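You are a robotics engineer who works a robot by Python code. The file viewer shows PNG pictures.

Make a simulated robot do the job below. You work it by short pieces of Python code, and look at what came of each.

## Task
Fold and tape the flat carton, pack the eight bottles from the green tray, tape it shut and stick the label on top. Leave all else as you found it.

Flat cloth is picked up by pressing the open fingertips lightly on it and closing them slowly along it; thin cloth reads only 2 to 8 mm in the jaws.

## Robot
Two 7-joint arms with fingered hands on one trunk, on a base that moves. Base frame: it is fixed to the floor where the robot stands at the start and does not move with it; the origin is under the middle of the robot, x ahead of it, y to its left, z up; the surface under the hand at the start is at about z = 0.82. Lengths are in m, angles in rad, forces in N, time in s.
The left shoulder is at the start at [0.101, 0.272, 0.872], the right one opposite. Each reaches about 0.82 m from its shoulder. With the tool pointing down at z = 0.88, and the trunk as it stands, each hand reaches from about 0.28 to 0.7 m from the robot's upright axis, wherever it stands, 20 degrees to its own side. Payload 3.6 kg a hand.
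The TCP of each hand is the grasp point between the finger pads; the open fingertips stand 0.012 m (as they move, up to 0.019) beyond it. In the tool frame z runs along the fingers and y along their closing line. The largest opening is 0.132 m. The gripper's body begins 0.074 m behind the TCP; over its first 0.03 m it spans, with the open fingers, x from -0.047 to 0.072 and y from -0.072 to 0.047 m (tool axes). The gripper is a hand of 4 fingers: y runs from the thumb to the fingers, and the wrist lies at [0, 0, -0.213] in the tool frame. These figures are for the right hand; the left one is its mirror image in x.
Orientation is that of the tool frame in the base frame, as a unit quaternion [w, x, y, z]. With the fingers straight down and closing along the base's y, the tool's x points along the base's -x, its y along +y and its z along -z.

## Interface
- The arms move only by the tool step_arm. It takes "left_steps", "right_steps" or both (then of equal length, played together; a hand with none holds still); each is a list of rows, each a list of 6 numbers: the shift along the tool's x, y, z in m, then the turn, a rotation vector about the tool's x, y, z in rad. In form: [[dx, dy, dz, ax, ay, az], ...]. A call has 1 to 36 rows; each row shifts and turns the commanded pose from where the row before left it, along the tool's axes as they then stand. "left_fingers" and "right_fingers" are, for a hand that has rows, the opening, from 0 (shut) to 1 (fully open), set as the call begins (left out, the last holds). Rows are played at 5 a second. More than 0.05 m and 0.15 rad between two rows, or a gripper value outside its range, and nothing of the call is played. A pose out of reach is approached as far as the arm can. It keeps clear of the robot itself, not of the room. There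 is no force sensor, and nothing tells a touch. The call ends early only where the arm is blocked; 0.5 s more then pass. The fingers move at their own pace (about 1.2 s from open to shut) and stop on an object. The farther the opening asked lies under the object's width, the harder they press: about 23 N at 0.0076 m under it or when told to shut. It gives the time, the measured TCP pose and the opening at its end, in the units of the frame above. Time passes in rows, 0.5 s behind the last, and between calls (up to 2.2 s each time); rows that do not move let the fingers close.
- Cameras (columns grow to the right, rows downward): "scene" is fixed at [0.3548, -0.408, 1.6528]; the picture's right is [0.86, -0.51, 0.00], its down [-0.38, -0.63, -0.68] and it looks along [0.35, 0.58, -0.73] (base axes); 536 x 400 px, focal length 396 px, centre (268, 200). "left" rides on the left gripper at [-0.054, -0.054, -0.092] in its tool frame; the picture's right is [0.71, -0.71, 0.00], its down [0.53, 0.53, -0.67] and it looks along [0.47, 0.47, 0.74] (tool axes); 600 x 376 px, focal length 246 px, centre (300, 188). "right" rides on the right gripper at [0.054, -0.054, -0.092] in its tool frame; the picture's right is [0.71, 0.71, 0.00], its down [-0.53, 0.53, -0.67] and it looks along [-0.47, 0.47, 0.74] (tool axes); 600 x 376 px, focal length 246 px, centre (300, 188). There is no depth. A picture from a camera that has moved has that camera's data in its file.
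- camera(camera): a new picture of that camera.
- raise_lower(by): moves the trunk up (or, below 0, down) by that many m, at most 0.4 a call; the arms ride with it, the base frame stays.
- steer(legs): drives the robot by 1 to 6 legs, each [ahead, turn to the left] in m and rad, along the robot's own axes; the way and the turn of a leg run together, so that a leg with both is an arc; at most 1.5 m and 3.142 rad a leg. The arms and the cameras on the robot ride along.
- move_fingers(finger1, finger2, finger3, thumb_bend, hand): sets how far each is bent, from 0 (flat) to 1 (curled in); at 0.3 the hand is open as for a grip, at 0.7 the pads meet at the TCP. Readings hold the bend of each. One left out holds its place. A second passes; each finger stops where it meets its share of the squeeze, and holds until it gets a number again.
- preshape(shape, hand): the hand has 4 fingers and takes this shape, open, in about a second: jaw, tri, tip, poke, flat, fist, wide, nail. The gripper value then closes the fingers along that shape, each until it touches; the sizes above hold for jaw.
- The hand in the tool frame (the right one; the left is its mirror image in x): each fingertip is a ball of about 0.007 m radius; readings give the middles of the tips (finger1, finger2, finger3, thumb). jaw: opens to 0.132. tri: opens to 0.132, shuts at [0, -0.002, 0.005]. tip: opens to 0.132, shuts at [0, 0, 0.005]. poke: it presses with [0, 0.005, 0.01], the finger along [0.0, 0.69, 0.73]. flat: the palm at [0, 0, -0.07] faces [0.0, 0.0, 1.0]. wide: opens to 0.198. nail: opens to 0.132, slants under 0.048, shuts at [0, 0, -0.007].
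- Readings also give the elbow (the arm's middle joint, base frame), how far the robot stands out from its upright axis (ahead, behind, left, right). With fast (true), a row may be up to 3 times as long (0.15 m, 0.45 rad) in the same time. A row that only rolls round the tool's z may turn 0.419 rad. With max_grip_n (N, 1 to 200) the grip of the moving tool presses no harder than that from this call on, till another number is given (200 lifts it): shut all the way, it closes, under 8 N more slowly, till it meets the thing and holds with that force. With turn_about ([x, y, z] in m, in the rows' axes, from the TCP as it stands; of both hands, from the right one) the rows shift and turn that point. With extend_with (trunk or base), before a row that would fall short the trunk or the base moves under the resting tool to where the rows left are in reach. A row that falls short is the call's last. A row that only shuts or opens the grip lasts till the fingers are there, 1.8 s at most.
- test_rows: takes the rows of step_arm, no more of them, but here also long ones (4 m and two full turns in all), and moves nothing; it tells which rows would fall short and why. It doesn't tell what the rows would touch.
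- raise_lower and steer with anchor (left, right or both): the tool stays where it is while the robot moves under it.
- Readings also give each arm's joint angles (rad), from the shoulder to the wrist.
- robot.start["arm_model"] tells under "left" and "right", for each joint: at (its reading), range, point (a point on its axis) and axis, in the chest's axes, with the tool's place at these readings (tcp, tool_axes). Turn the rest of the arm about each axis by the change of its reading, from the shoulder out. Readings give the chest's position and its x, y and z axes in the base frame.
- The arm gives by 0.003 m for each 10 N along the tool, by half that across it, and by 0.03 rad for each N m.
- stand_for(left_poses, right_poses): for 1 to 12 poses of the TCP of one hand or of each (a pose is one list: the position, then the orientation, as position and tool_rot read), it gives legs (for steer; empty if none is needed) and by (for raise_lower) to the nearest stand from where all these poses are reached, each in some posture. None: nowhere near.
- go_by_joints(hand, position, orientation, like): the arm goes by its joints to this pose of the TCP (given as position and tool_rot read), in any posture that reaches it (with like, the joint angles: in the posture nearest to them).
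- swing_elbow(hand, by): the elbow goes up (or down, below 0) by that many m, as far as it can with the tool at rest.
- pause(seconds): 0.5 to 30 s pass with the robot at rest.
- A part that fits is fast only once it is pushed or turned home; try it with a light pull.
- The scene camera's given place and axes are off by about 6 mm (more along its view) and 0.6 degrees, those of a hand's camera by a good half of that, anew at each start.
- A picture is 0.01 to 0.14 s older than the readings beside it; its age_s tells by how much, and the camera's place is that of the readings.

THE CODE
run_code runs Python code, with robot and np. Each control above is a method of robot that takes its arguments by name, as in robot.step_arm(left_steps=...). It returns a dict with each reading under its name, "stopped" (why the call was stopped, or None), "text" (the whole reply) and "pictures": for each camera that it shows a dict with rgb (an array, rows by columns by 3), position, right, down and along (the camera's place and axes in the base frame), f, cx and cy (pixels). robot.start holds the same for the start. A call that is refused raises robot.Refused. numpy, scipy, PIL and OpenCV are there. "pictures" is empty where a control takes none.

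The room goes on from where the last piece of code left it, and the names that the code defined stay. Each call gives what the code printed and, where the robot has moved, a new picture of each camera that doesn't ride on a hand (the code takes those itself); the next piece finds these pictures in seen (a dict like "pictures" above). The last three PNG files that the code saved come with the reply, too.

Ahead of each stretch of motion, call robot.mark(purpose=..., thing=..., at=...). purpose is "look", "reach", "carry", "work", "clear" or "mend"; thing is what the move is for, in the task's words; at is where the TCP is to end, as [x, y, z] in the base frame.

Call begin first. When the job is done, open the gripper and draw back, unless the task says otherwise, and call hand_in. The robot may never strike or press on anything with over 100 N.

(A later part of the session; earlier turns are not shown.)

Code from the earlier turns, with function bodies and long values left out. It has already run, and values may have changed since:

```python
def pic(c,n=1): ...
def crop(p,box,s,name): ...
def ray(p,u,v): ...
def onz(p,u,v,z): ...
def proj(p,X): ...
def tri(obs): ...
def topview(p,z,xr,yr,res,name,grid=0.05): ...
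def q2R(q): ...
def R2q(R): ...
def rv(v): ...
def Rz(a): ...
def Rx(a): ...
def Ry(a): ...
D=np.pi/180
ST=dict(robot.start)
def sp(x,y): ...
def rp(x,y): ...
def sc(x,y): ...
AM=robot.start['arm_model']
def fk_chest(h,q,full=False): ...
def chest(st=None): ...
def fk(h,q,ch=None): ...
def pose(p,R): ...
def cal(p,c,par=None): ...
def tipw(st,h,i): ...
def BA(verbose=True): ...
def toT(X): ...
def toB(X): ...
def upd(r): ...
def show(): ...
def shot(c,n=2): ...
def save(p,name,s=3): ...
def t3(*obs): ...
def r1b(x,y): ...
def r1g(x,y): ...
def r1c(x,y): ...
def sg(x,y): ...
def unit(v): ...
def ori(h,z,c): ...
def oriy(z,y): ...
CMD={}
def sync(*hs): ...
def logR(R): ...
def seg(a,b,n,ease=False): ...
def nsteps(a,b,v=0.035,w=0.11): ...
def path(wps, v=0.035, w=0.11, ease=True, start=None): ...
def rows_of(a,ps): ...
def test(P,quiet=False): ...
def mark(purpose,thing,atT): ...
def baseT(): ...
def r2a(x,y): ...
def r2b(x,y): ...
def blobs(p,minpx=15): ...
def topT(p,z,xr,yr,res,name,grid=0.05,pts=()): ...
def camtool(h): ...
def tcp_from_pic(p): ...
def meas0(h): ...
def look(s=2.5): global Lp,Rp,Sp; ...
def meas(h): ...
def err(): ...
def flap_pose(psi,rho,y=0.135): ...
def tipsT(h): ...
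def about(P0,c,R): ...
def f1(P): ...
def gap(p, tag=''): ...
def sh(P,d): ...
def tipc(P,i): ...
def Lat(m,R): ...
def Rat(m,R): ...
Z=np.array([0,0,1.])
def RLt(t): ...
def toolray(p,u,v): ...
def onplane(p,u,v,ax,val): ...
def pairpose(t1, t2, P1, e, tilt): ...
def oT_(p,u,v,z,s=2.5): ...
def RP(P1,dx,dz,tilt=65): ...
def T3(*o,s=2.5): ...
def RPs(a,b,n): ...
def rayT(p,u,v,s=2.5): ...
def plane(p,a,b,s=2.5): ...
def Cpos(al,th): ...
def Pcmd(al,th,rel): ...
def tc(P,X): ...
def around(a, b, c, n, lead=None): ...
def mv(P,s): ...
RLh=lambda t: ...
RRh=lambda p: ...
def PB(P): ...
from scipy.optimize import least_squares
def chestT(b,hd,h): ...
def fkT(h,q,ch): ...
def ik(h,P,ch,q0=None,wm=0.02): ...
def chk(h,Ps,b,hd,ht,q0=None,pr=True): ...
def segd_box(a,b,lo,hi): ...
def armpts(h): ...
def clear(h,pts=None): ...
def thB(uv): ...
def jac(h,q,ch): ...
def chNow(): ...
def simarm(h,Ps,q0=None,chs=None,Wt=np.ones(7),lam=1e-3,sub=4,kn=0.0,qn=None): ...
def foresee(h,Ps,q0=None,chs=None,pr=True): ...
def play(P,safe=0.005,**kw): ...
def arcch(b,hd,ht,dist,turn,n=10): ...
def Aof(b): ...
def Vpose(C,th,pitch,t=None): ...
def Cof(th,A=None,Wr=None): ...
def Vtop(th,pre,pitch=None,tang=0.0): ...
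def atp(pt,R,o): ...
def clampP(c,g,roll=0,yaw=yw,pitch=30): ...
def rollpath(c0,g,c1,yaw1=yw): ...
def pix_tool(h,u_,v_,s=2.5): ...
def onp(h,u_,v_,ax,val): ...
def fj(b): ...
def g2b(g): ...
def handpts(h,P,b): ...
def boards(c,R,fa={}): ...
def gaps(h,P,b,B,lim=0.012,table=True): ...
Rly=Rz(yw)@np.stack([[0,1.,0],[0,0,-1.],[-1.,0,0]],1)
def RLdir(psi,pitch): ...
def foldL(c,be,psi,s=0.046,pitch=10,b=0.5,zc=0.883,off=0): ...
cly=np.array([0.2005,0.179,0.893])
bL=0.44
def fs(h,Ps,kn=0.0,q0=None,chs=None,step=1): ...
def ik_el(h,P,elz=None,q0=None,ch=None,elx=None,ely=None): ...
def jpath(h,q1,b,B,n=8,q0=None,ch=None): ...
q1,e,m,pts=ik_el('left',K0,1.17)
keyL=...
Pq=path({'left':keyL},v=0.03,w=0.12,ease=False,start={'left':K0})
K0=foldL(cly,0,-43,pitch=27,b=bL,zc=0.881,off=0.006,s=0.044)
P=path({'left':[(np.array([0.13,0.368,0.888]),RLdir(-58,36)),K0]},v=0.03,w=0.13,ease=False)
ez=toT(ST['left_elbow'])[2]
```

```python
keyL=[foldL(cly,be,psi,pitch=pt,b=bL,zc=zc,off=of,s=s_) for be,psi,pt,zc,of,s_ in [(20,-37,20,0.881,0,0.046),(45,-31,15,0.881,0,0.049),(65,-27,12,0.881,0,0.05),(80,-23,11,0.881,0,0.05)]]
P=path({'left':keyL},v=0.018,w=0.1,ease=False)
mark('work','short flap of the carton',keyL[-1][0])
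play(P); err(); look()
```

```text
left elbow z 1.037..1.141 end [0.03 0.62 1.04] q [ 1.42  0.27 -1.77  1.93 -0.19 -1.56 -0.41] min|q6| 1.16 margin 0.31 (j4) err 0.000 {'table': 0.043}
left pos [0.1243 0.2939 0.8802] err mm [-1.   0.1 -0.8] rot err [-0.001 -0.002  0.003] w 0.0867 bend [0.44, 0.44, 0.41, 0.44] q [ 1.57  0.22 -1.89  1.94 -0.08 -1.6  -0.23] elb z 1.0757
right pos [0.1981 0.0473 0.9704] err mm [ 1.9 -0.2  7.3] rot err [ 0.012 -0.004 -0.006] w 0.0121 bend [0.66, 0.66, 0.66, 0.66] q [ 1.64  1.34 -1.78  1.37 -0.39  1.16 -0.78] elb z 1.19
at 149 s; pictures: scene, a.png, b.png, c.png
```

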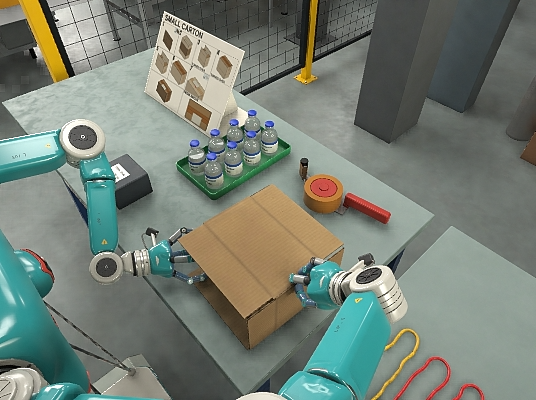

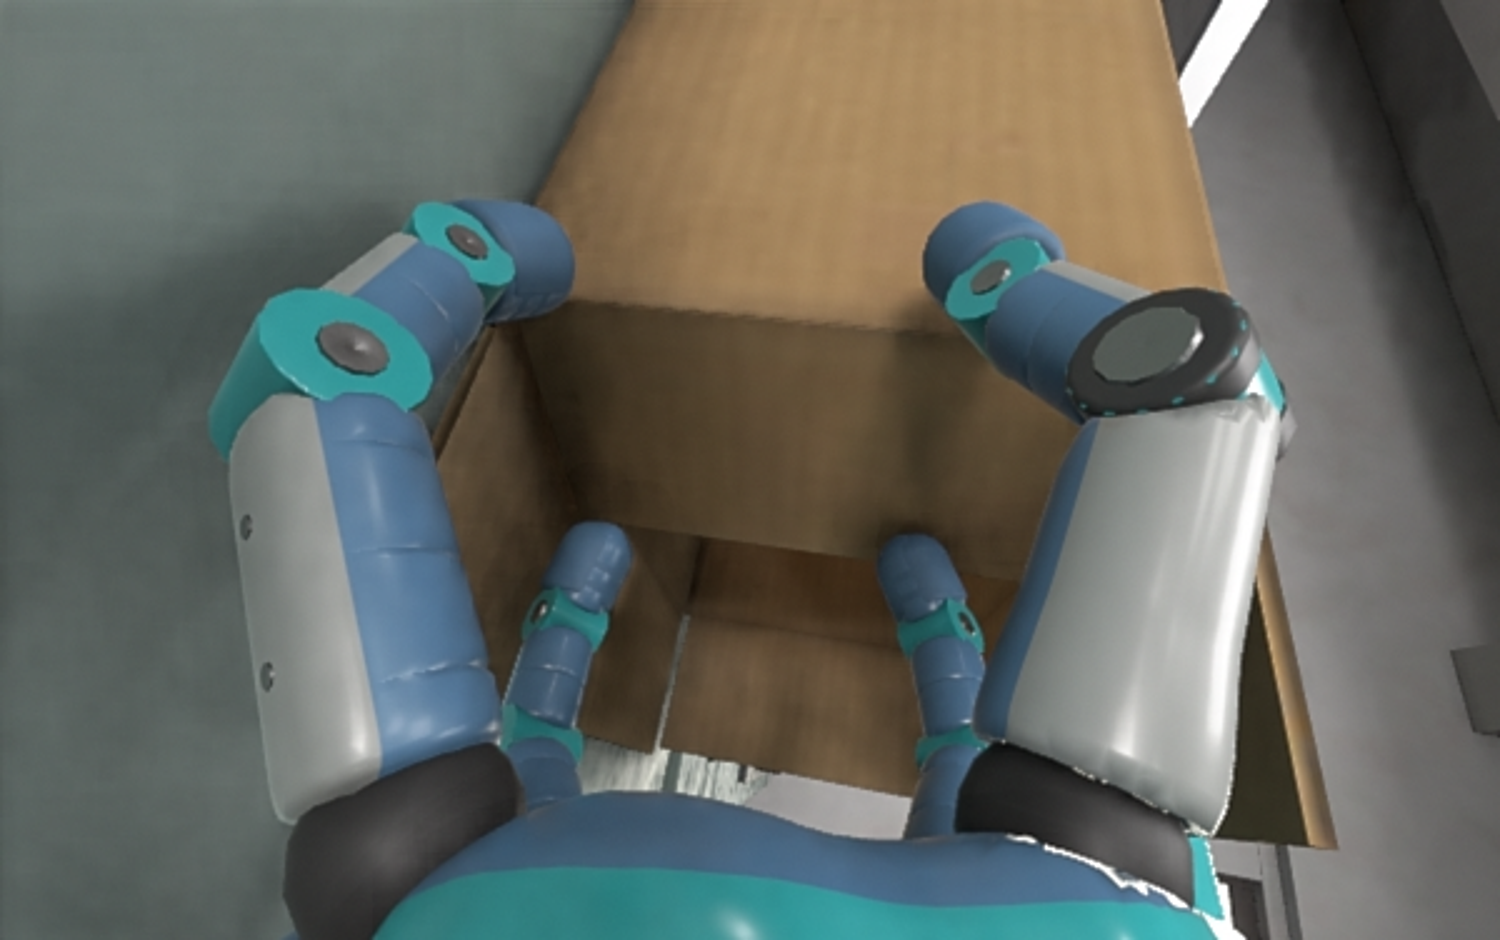

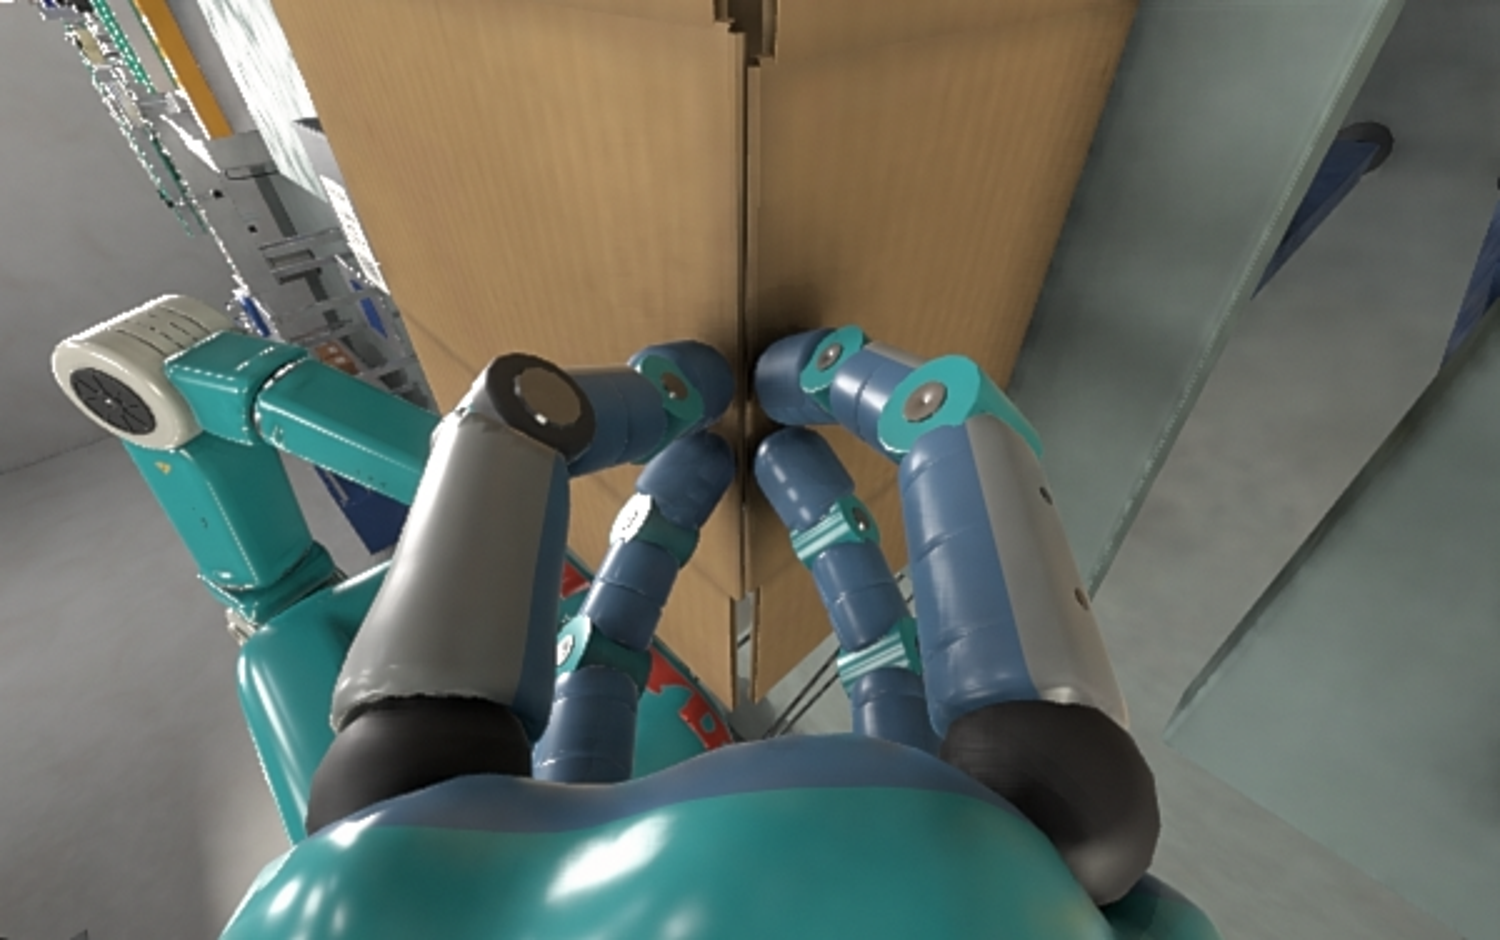

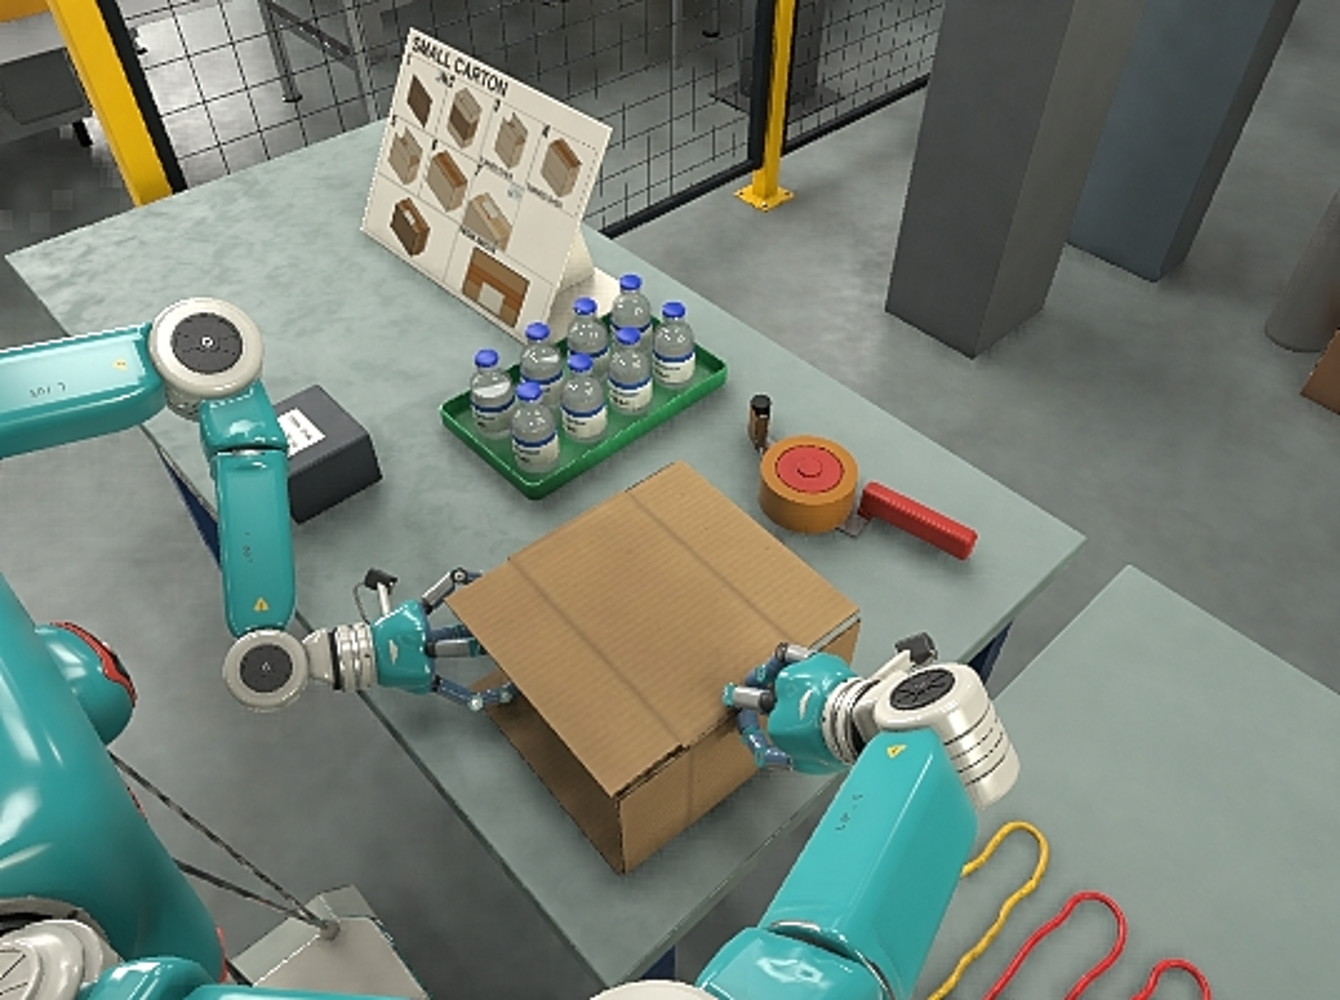

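```python
tp=[oT_(Sp,*p_,0.9645) for p_ in [(446,600),(619,796),(678,461),(860,610)]]; print(np.round(tp,4))
print('yaw',np.degrees(np.arctan2(-(tp[0]-tp[1])[0],(tp[0]-tp[1])[1])),np.degrees(np.arctan2((tp[2]-tp[0])[1],(tp[2]-tp[0])[0])),np.mean(tp,0))
def isect(n1,d1,n2,d2,z): return np.linalg.solve(np.array([n1,n2,Z]),[d1,d2,z])
nb=plane(Lp,(580,300),(940,332)); nt=plane(Lp,(640,527),(1020,582))
print('A edge',oT_(Lp,635,0,0.8215),oT_(Lp,540,195,0.8215))
print('hinge bottom',oT_(Lp,515,318,0.8245),'flap tip bottom',oT_(Lp,585,518,0.826))
print(tipsT('left'))
crop(Lp,(160,80,480,330),4,'a.png')
```

```text
[[0.0761 0.3017 0.9645]
 [0.0679 0.0627 0.9645]
 [0.3411 0.2912 0.9645]
 [0.3322 0.0523 0.9645]]
yaw -1.9737068301743008 -2.256444089063315 [0.2043 0.177  0.9645]
A edge [0.2596 0.3    0.8215] [0.1768 0.3031 0.8215]
hinge bottom [0.1457 0.2985 0.8245] flap tip bottom [0.1245 0.2365 0.826 ]
[[0.1359 0.3264 0.8452]
 [0.1092 0.2629 0.8449]
 [0.1207 0.2538 0.9173]
 [0.149  0.3219 0.9141]]
at 149 s; pictures: a.png
```

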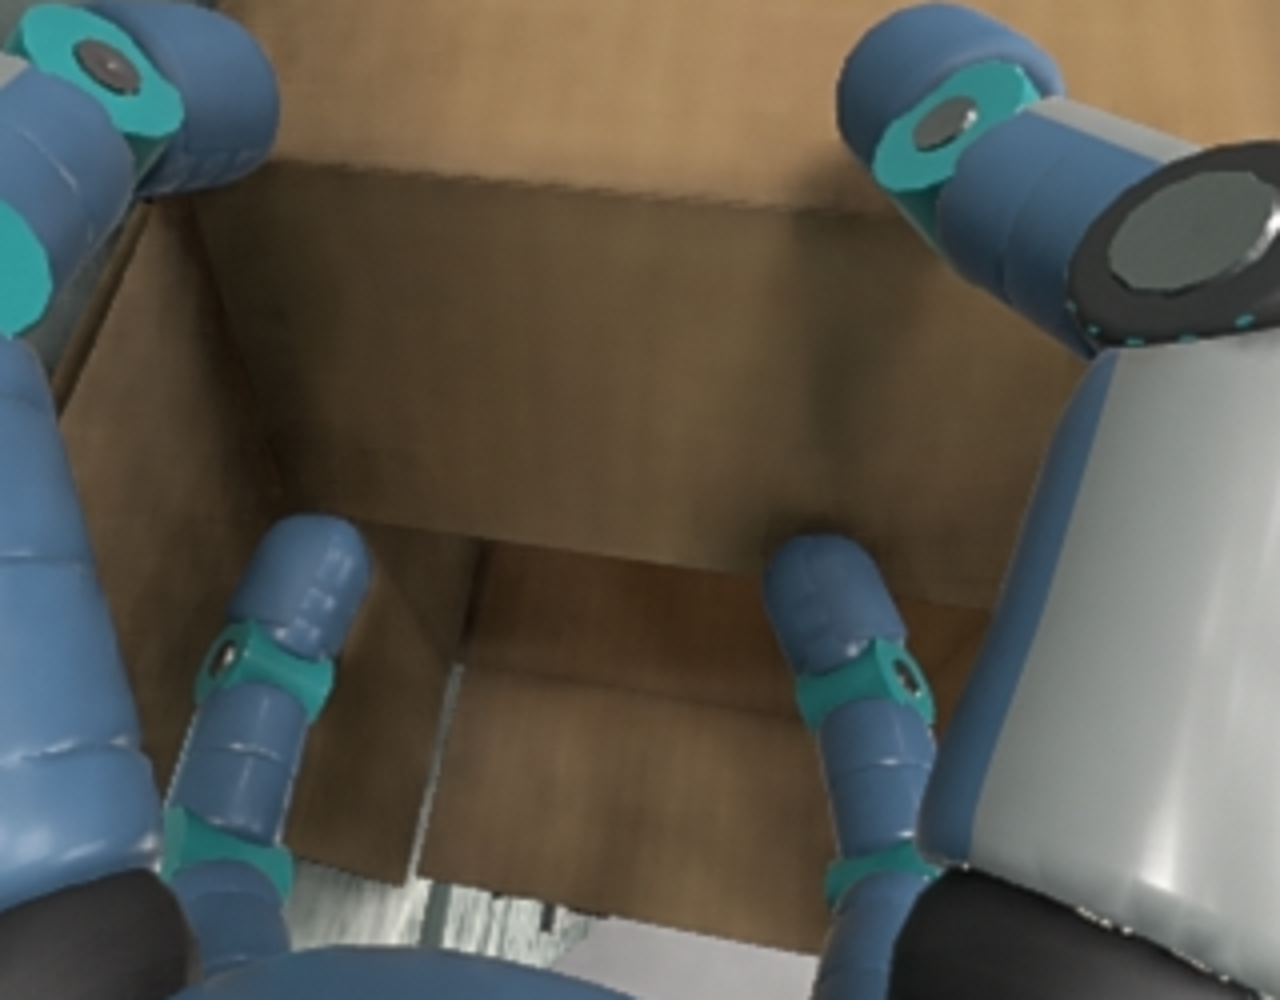

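```python
yw=-2.1*D; Rly=Rz(yw)@np.stack([[0,1.,0],[0,0,-1.],[-1.,0,0]],1); cly=np.array([0.2035,0.177,0.893])
keyL=[foldL(cly,be,psi,pitch=10,b=0.42,zc=0.881,s=s_) for be,psi,s_ in [(90,-19,0.049),(110,-13,0.049),(132,-7,0.049)]]
P=path({'left':keyL},v=0.012,w=0.1,ease=False)
Rp2=sh(CMD['right'],[0,0,-0.0035])
P['left']=[CMD['left']]+P['left']; P['right']=[Rp2]*len(P['left'])
for p_,be in zip(keyL,(90,110,132)): print(np.round(p_[0],3),gaps('left',p_,bL,boards(cly,Rly,{'bX+':be})))
mark('work','short flap of the carton',keyL[-1][0])
play(P); err(); look()
```

```text
[0.135 0.293 0.881] {'wX+': (11, 'th.tip'), 'bX+': (0, 'f3.tip'), 'bY+': (11, 'f2.m')}
[0.149 0.292 0.881] {'bX+': (-1, 'f3.tip'), 'bY+': (11, 'f2.m')}
[0.163 0.297 0.881] {'wY+': (11, 'f2.m'), 'bX+': (-1, 'f3.tip'), 'bY+': (11, 'f2.m')}
  left elbow z 1.024..1.071 end [0.02 0.58 1.02] q [ 1.41  0.14 -1.7   1.71 -0.07 -1.72 -0.4 ] min|q6| 1.59 margin 0.28 (j6) err 0.000 {'table': 0.038}
  right elbow z 1.163..1.182 end [-0.09 -0.16  1.16] q [ 1.48  1.34 -1.55  1.37 -0.53  1.19 -0.7 ] min|q6| 1.15 margin 0.82 (j3) err 0.000 {}
left pos [0.1606 0.2962 0.8816] err mm [-2.  -0.9  0.6] rot err [-0.002 -0.011 -0.004] w 0.0863 bend [0.44, 0.44, 0.44, 0.44] q [ 1.52  0.11 -1.8   1.71  0.03 -1.73 -0.27] elb z 1.054
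right pos [0.1981 0.0469 0.9693] err mm [ 1.9 -0.6  9.7] rot err [ 0.017 -0.005 -0.009] w 0.0124 bend [0.66, 0.66, 0.66, 0.66] q [ 1.64  1.34 -1.78  1.37 -0.38  1.15 -0.78] elb z 1.1869
at 151 s; pictures: scene, a.png, b.png, c.png
```

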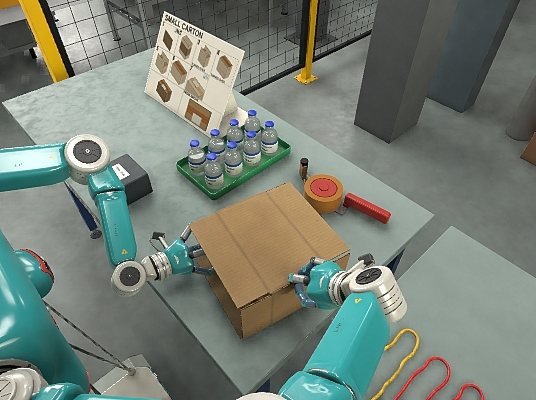

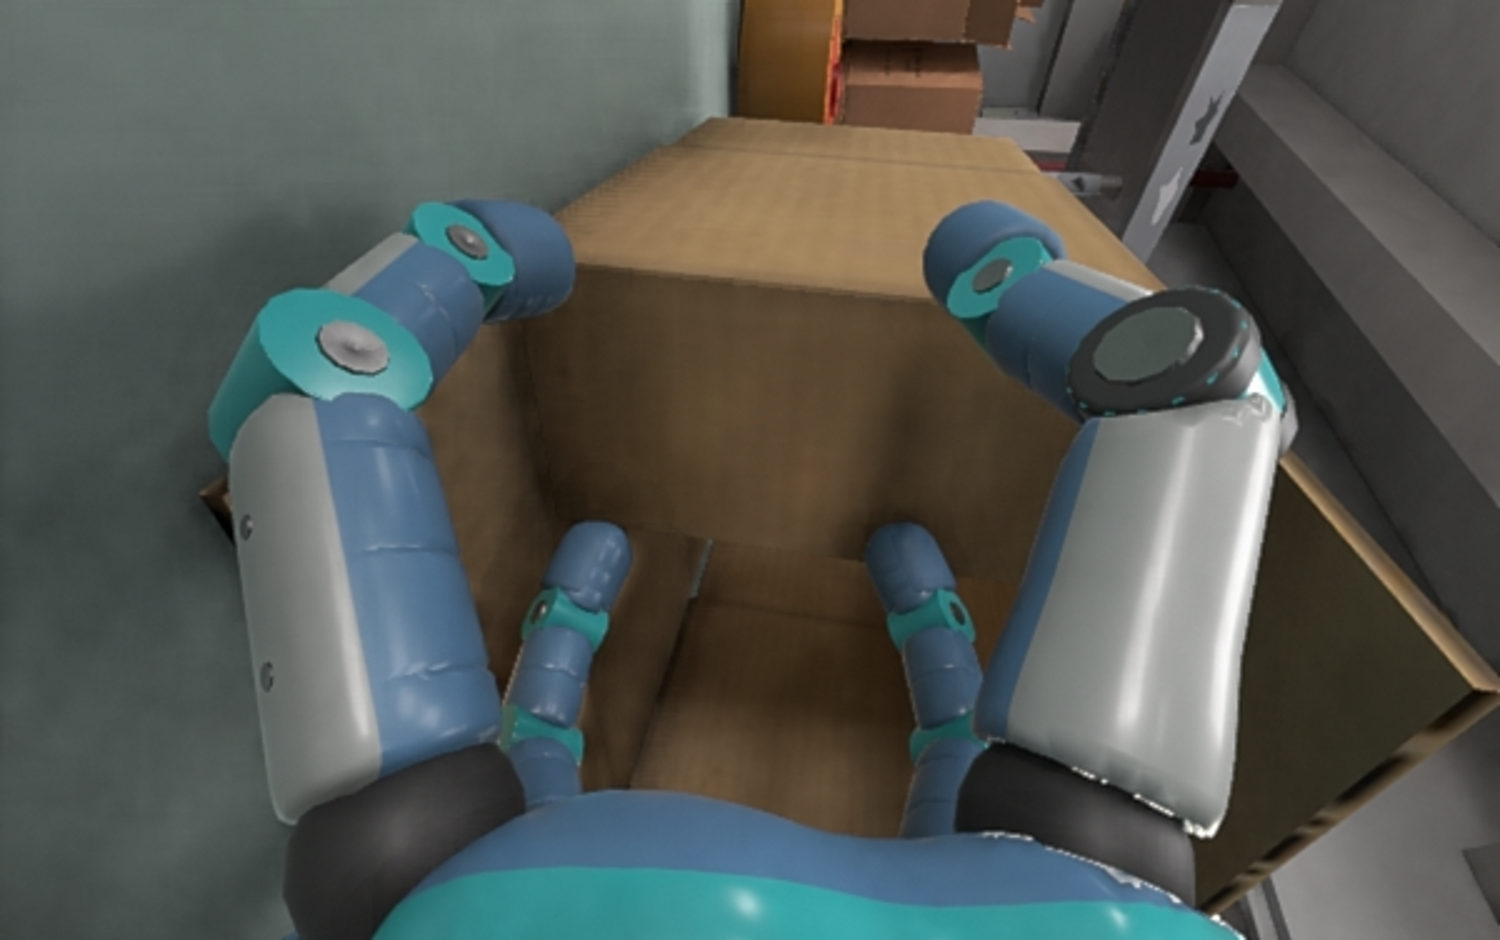

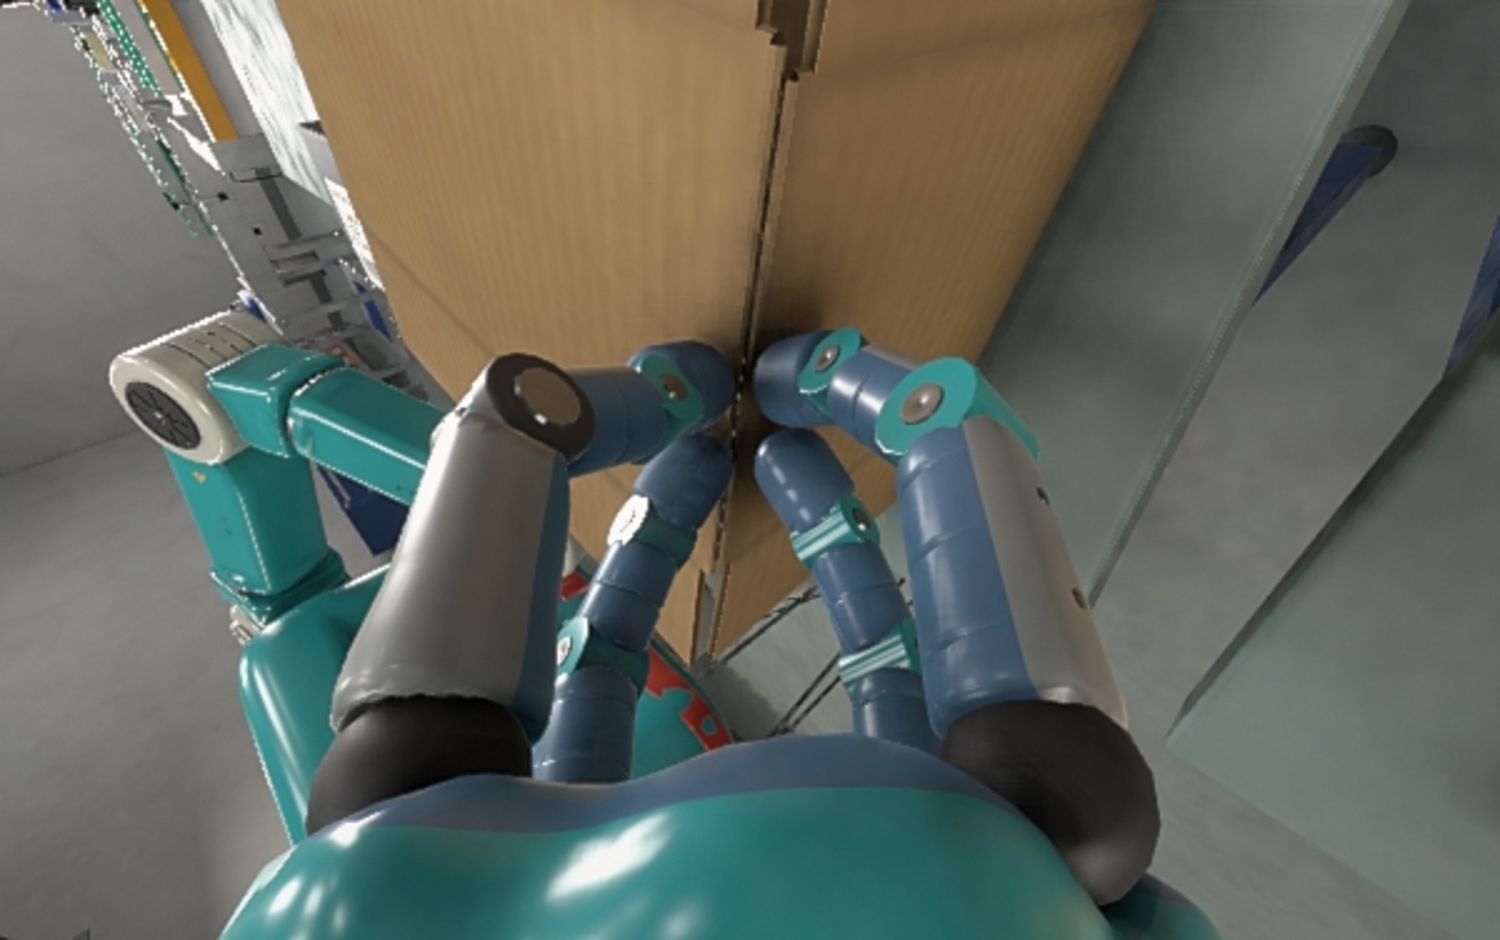

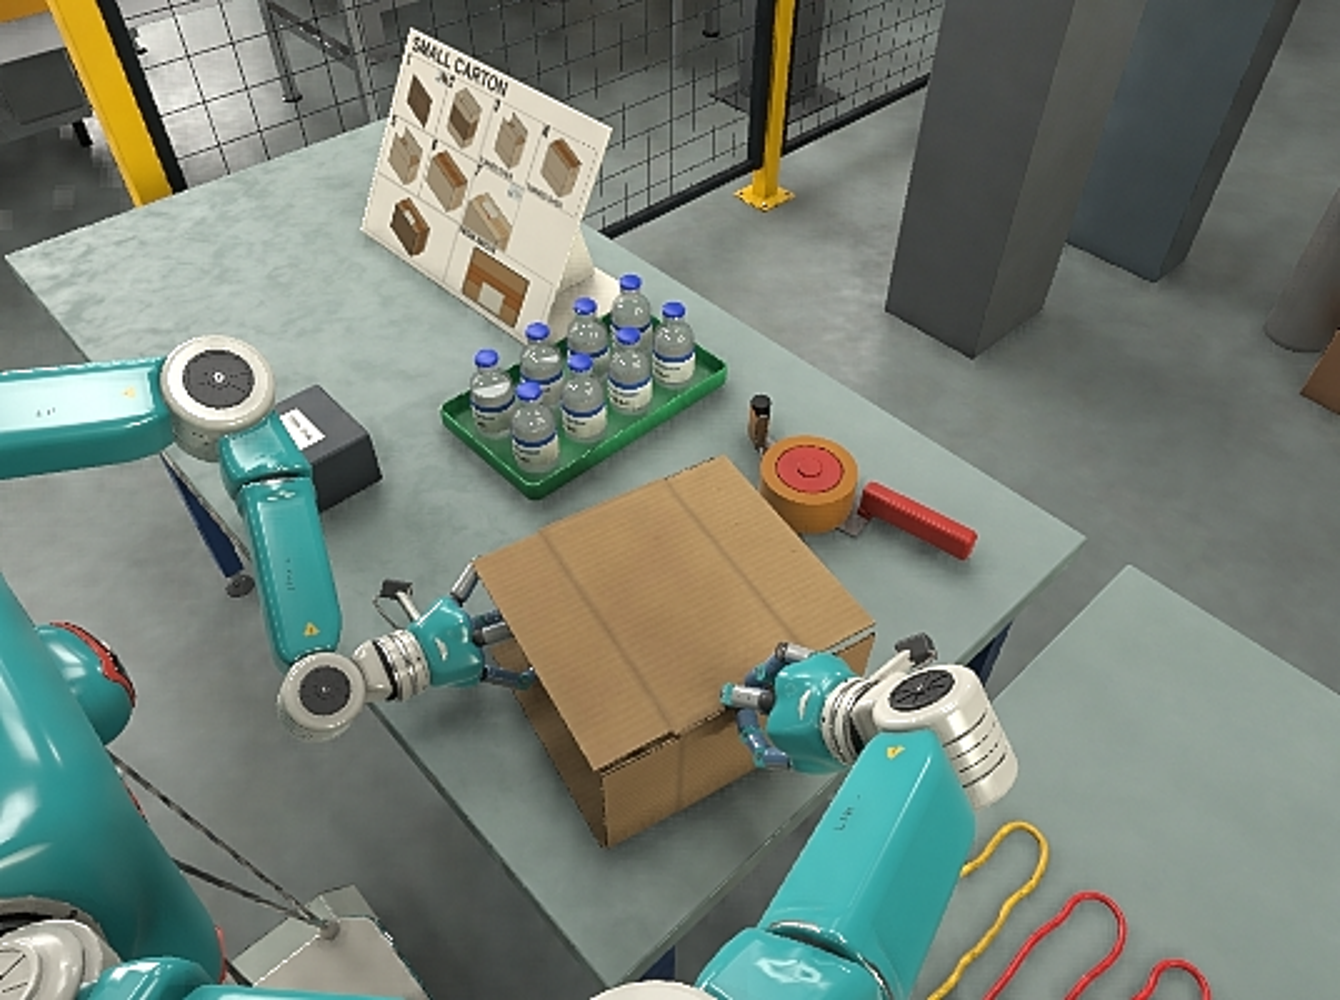

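```python
tp=[oT_(Sp,*p_,0.9645) for p_ in [(475,562),(598,771),(725,456),(876,624)]]; print(np.round(tp,4))
print('yaw',np.degrees(np.arctan2(-(tp[0]-tp[1])[0],(tp[0]-tp[1])[1])),np.degrees(np.arctan2((tp[2]-tp[0])[1],(tp[2]-tp[0])[0])),np.mean(tp,0))
print('bot',oT_(Sp,606,847,0.8215))
print('A edge',oT_(Lp,712,118,0.8215),oT_(Lp,555,213,0.8215),oT_(Lp,200,494,0.8235))
n1,d1=plane(Lp,(580,264),(930,300)); n2,d2=plane(Lp,(640,531),(1015,582))
print('hinge',n1,d1,'tip edge',n2,d2)
print('flap lower edge',oT_(Lp,523,330,0.826),oT_(Lp,556,520,0.826))
print(tipsT('left'))
crop(Lp,(160,80,480,330),4,'a.png'); crop(Sp,(140,190,300,350),7,'b.png')
```

```text
[[0.1192 0.3199 0.9645]
 [0.0694 0.0887 0.9645]
 [0.3803 0.265  0.9645]
 [0.3308 0.0335 0.9645]]
yaw -12.1730139607458 -11.880018097597015 [0.2249 0.1768 0.9645]
bot [0.0718 0.0917 0.8215]
A edge [0.3973 0.2708 0.8215] [0.219  0.311  0.8215] [0.1153 0.3288 0.8235]
hinge [-0.5373 -0.8429 -0.0278] -0.39135871375804243 tip edge [-0.8339 -0.5519 -0.0098] -0.28826446300044717
flap lower edge [0.1828 0.303  0.826 ] [0.1678 0.2539 0.826 ]
[[0.1639 0.3305 0.8465]
 [0.1553 0.2621 0.8463]
 [0.1669 0.2604 0.9166]
 [0.176  0.3299 0.9157]]
at 151 s; pictures: a.png, b.png
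```

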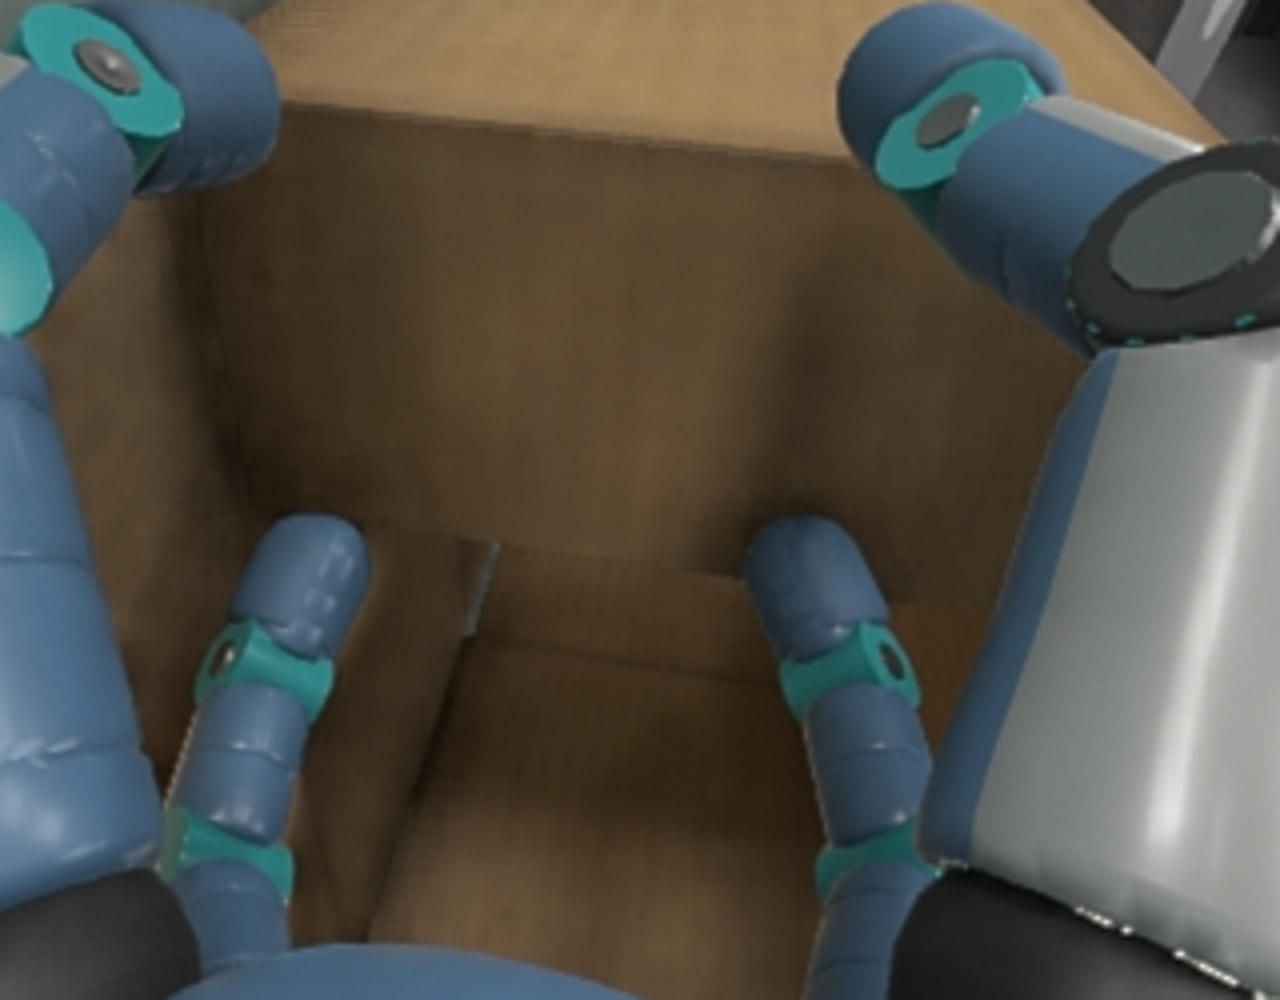

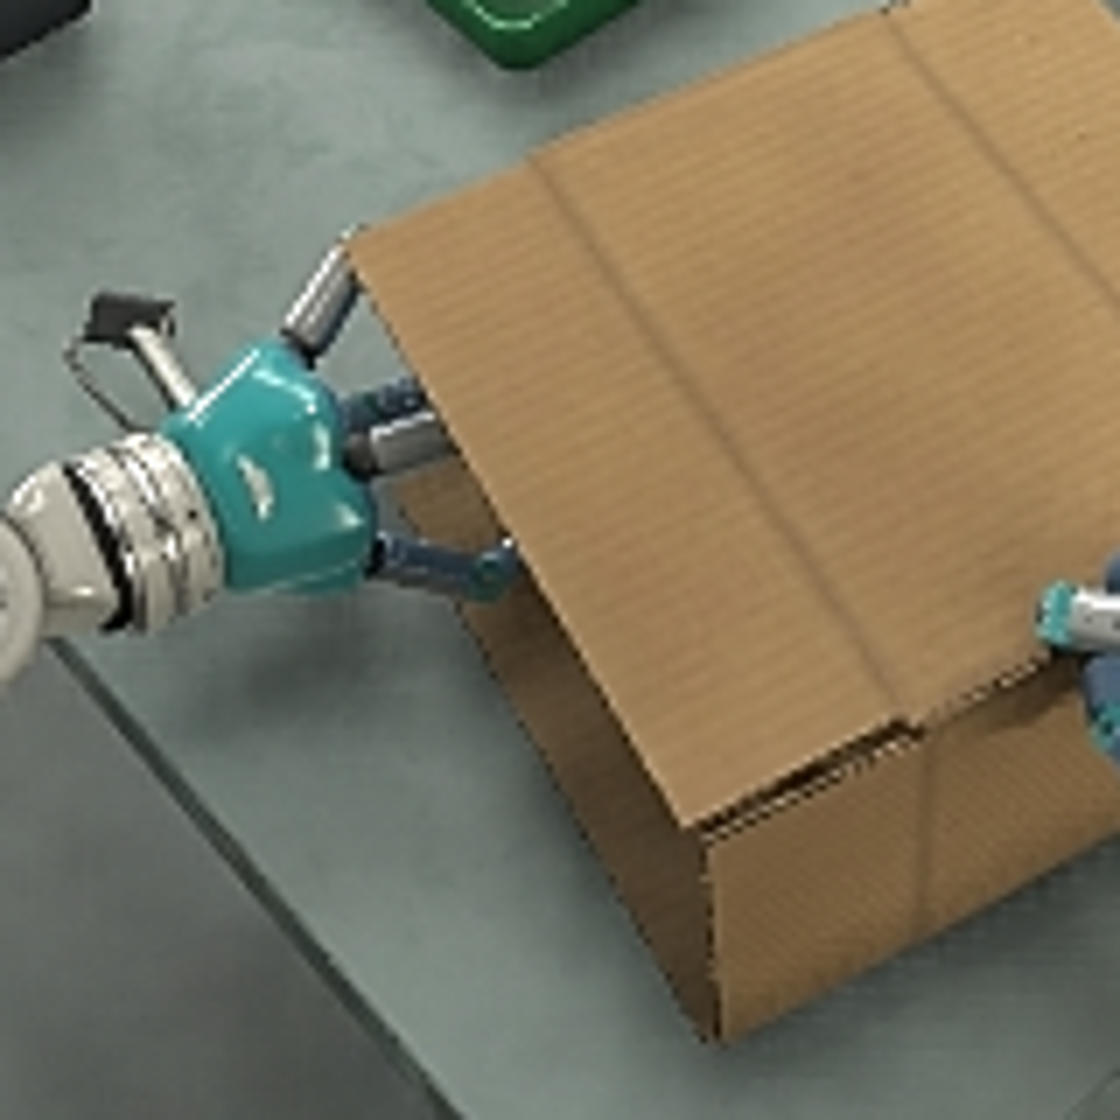

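```python
Lc0=CMD['left']; Lc1=(Lc0[0]+np.array([-0.045,0.012,0.004]),Rz(-10*D)@Lc0[1])
P={'left':seg(Lc0,Lc1,4,True)}; P['right']=[sh(CMD['right'],[0,0,0.003])]*4
mark('clear','short flap of the carton',Lc1[0])
play(P); err(); look(); print(tipsT('left'))
```

```text
left elbow z 1.046..1.052 end [0.03 0.61 1.05] q [ 1.47  0.23 -1.81  1.96 -0.12 -1.73 -0.34] min|q6| 1.73 margin 0.27 (j6) err 0.000 {'table': 0.039}
  right elbow z 1.171..1.183 end [-0.09 -0.16  1.17] q [ 1.53  1.34 -1.62  1.37 -0.49  1.18 -0.72] min|q6| 1.16 margin 0.82 (j3) err 0.000 {}
left pos [0.1173 0.3092 0.8857] err mm [-0.3  0.2  0.7] rot err [-0.001  0.003  0.002] w 0.0858 bend [0.44, 0.44, 0.44, 0.44] q [ 1.55  0.2  -1.87  1.96 -0.04 -1.74 -0.24] elb z 1.0697
right pos [0.198  0.0466 0.9692] err mm [ 1.8 -0.9  6.6] rot err [ 0.015 -0.006 -0.005] w 0.0123 bend [0.66, 0.66, 0.66, 0.66] q [ 1.64  1.34 -1.78  1.37 -0.39  1.16 -0.78] elb z 1.1904
[[0.1259 0.3425 0.8507]
 [0.1059 0.2766 0.8505]
 [0.1177 0.2721 0.9187]
 [0.1386 0.3398 0.9197]]
at 152 s; pictures: scene, a.png, b.png, c.png
```

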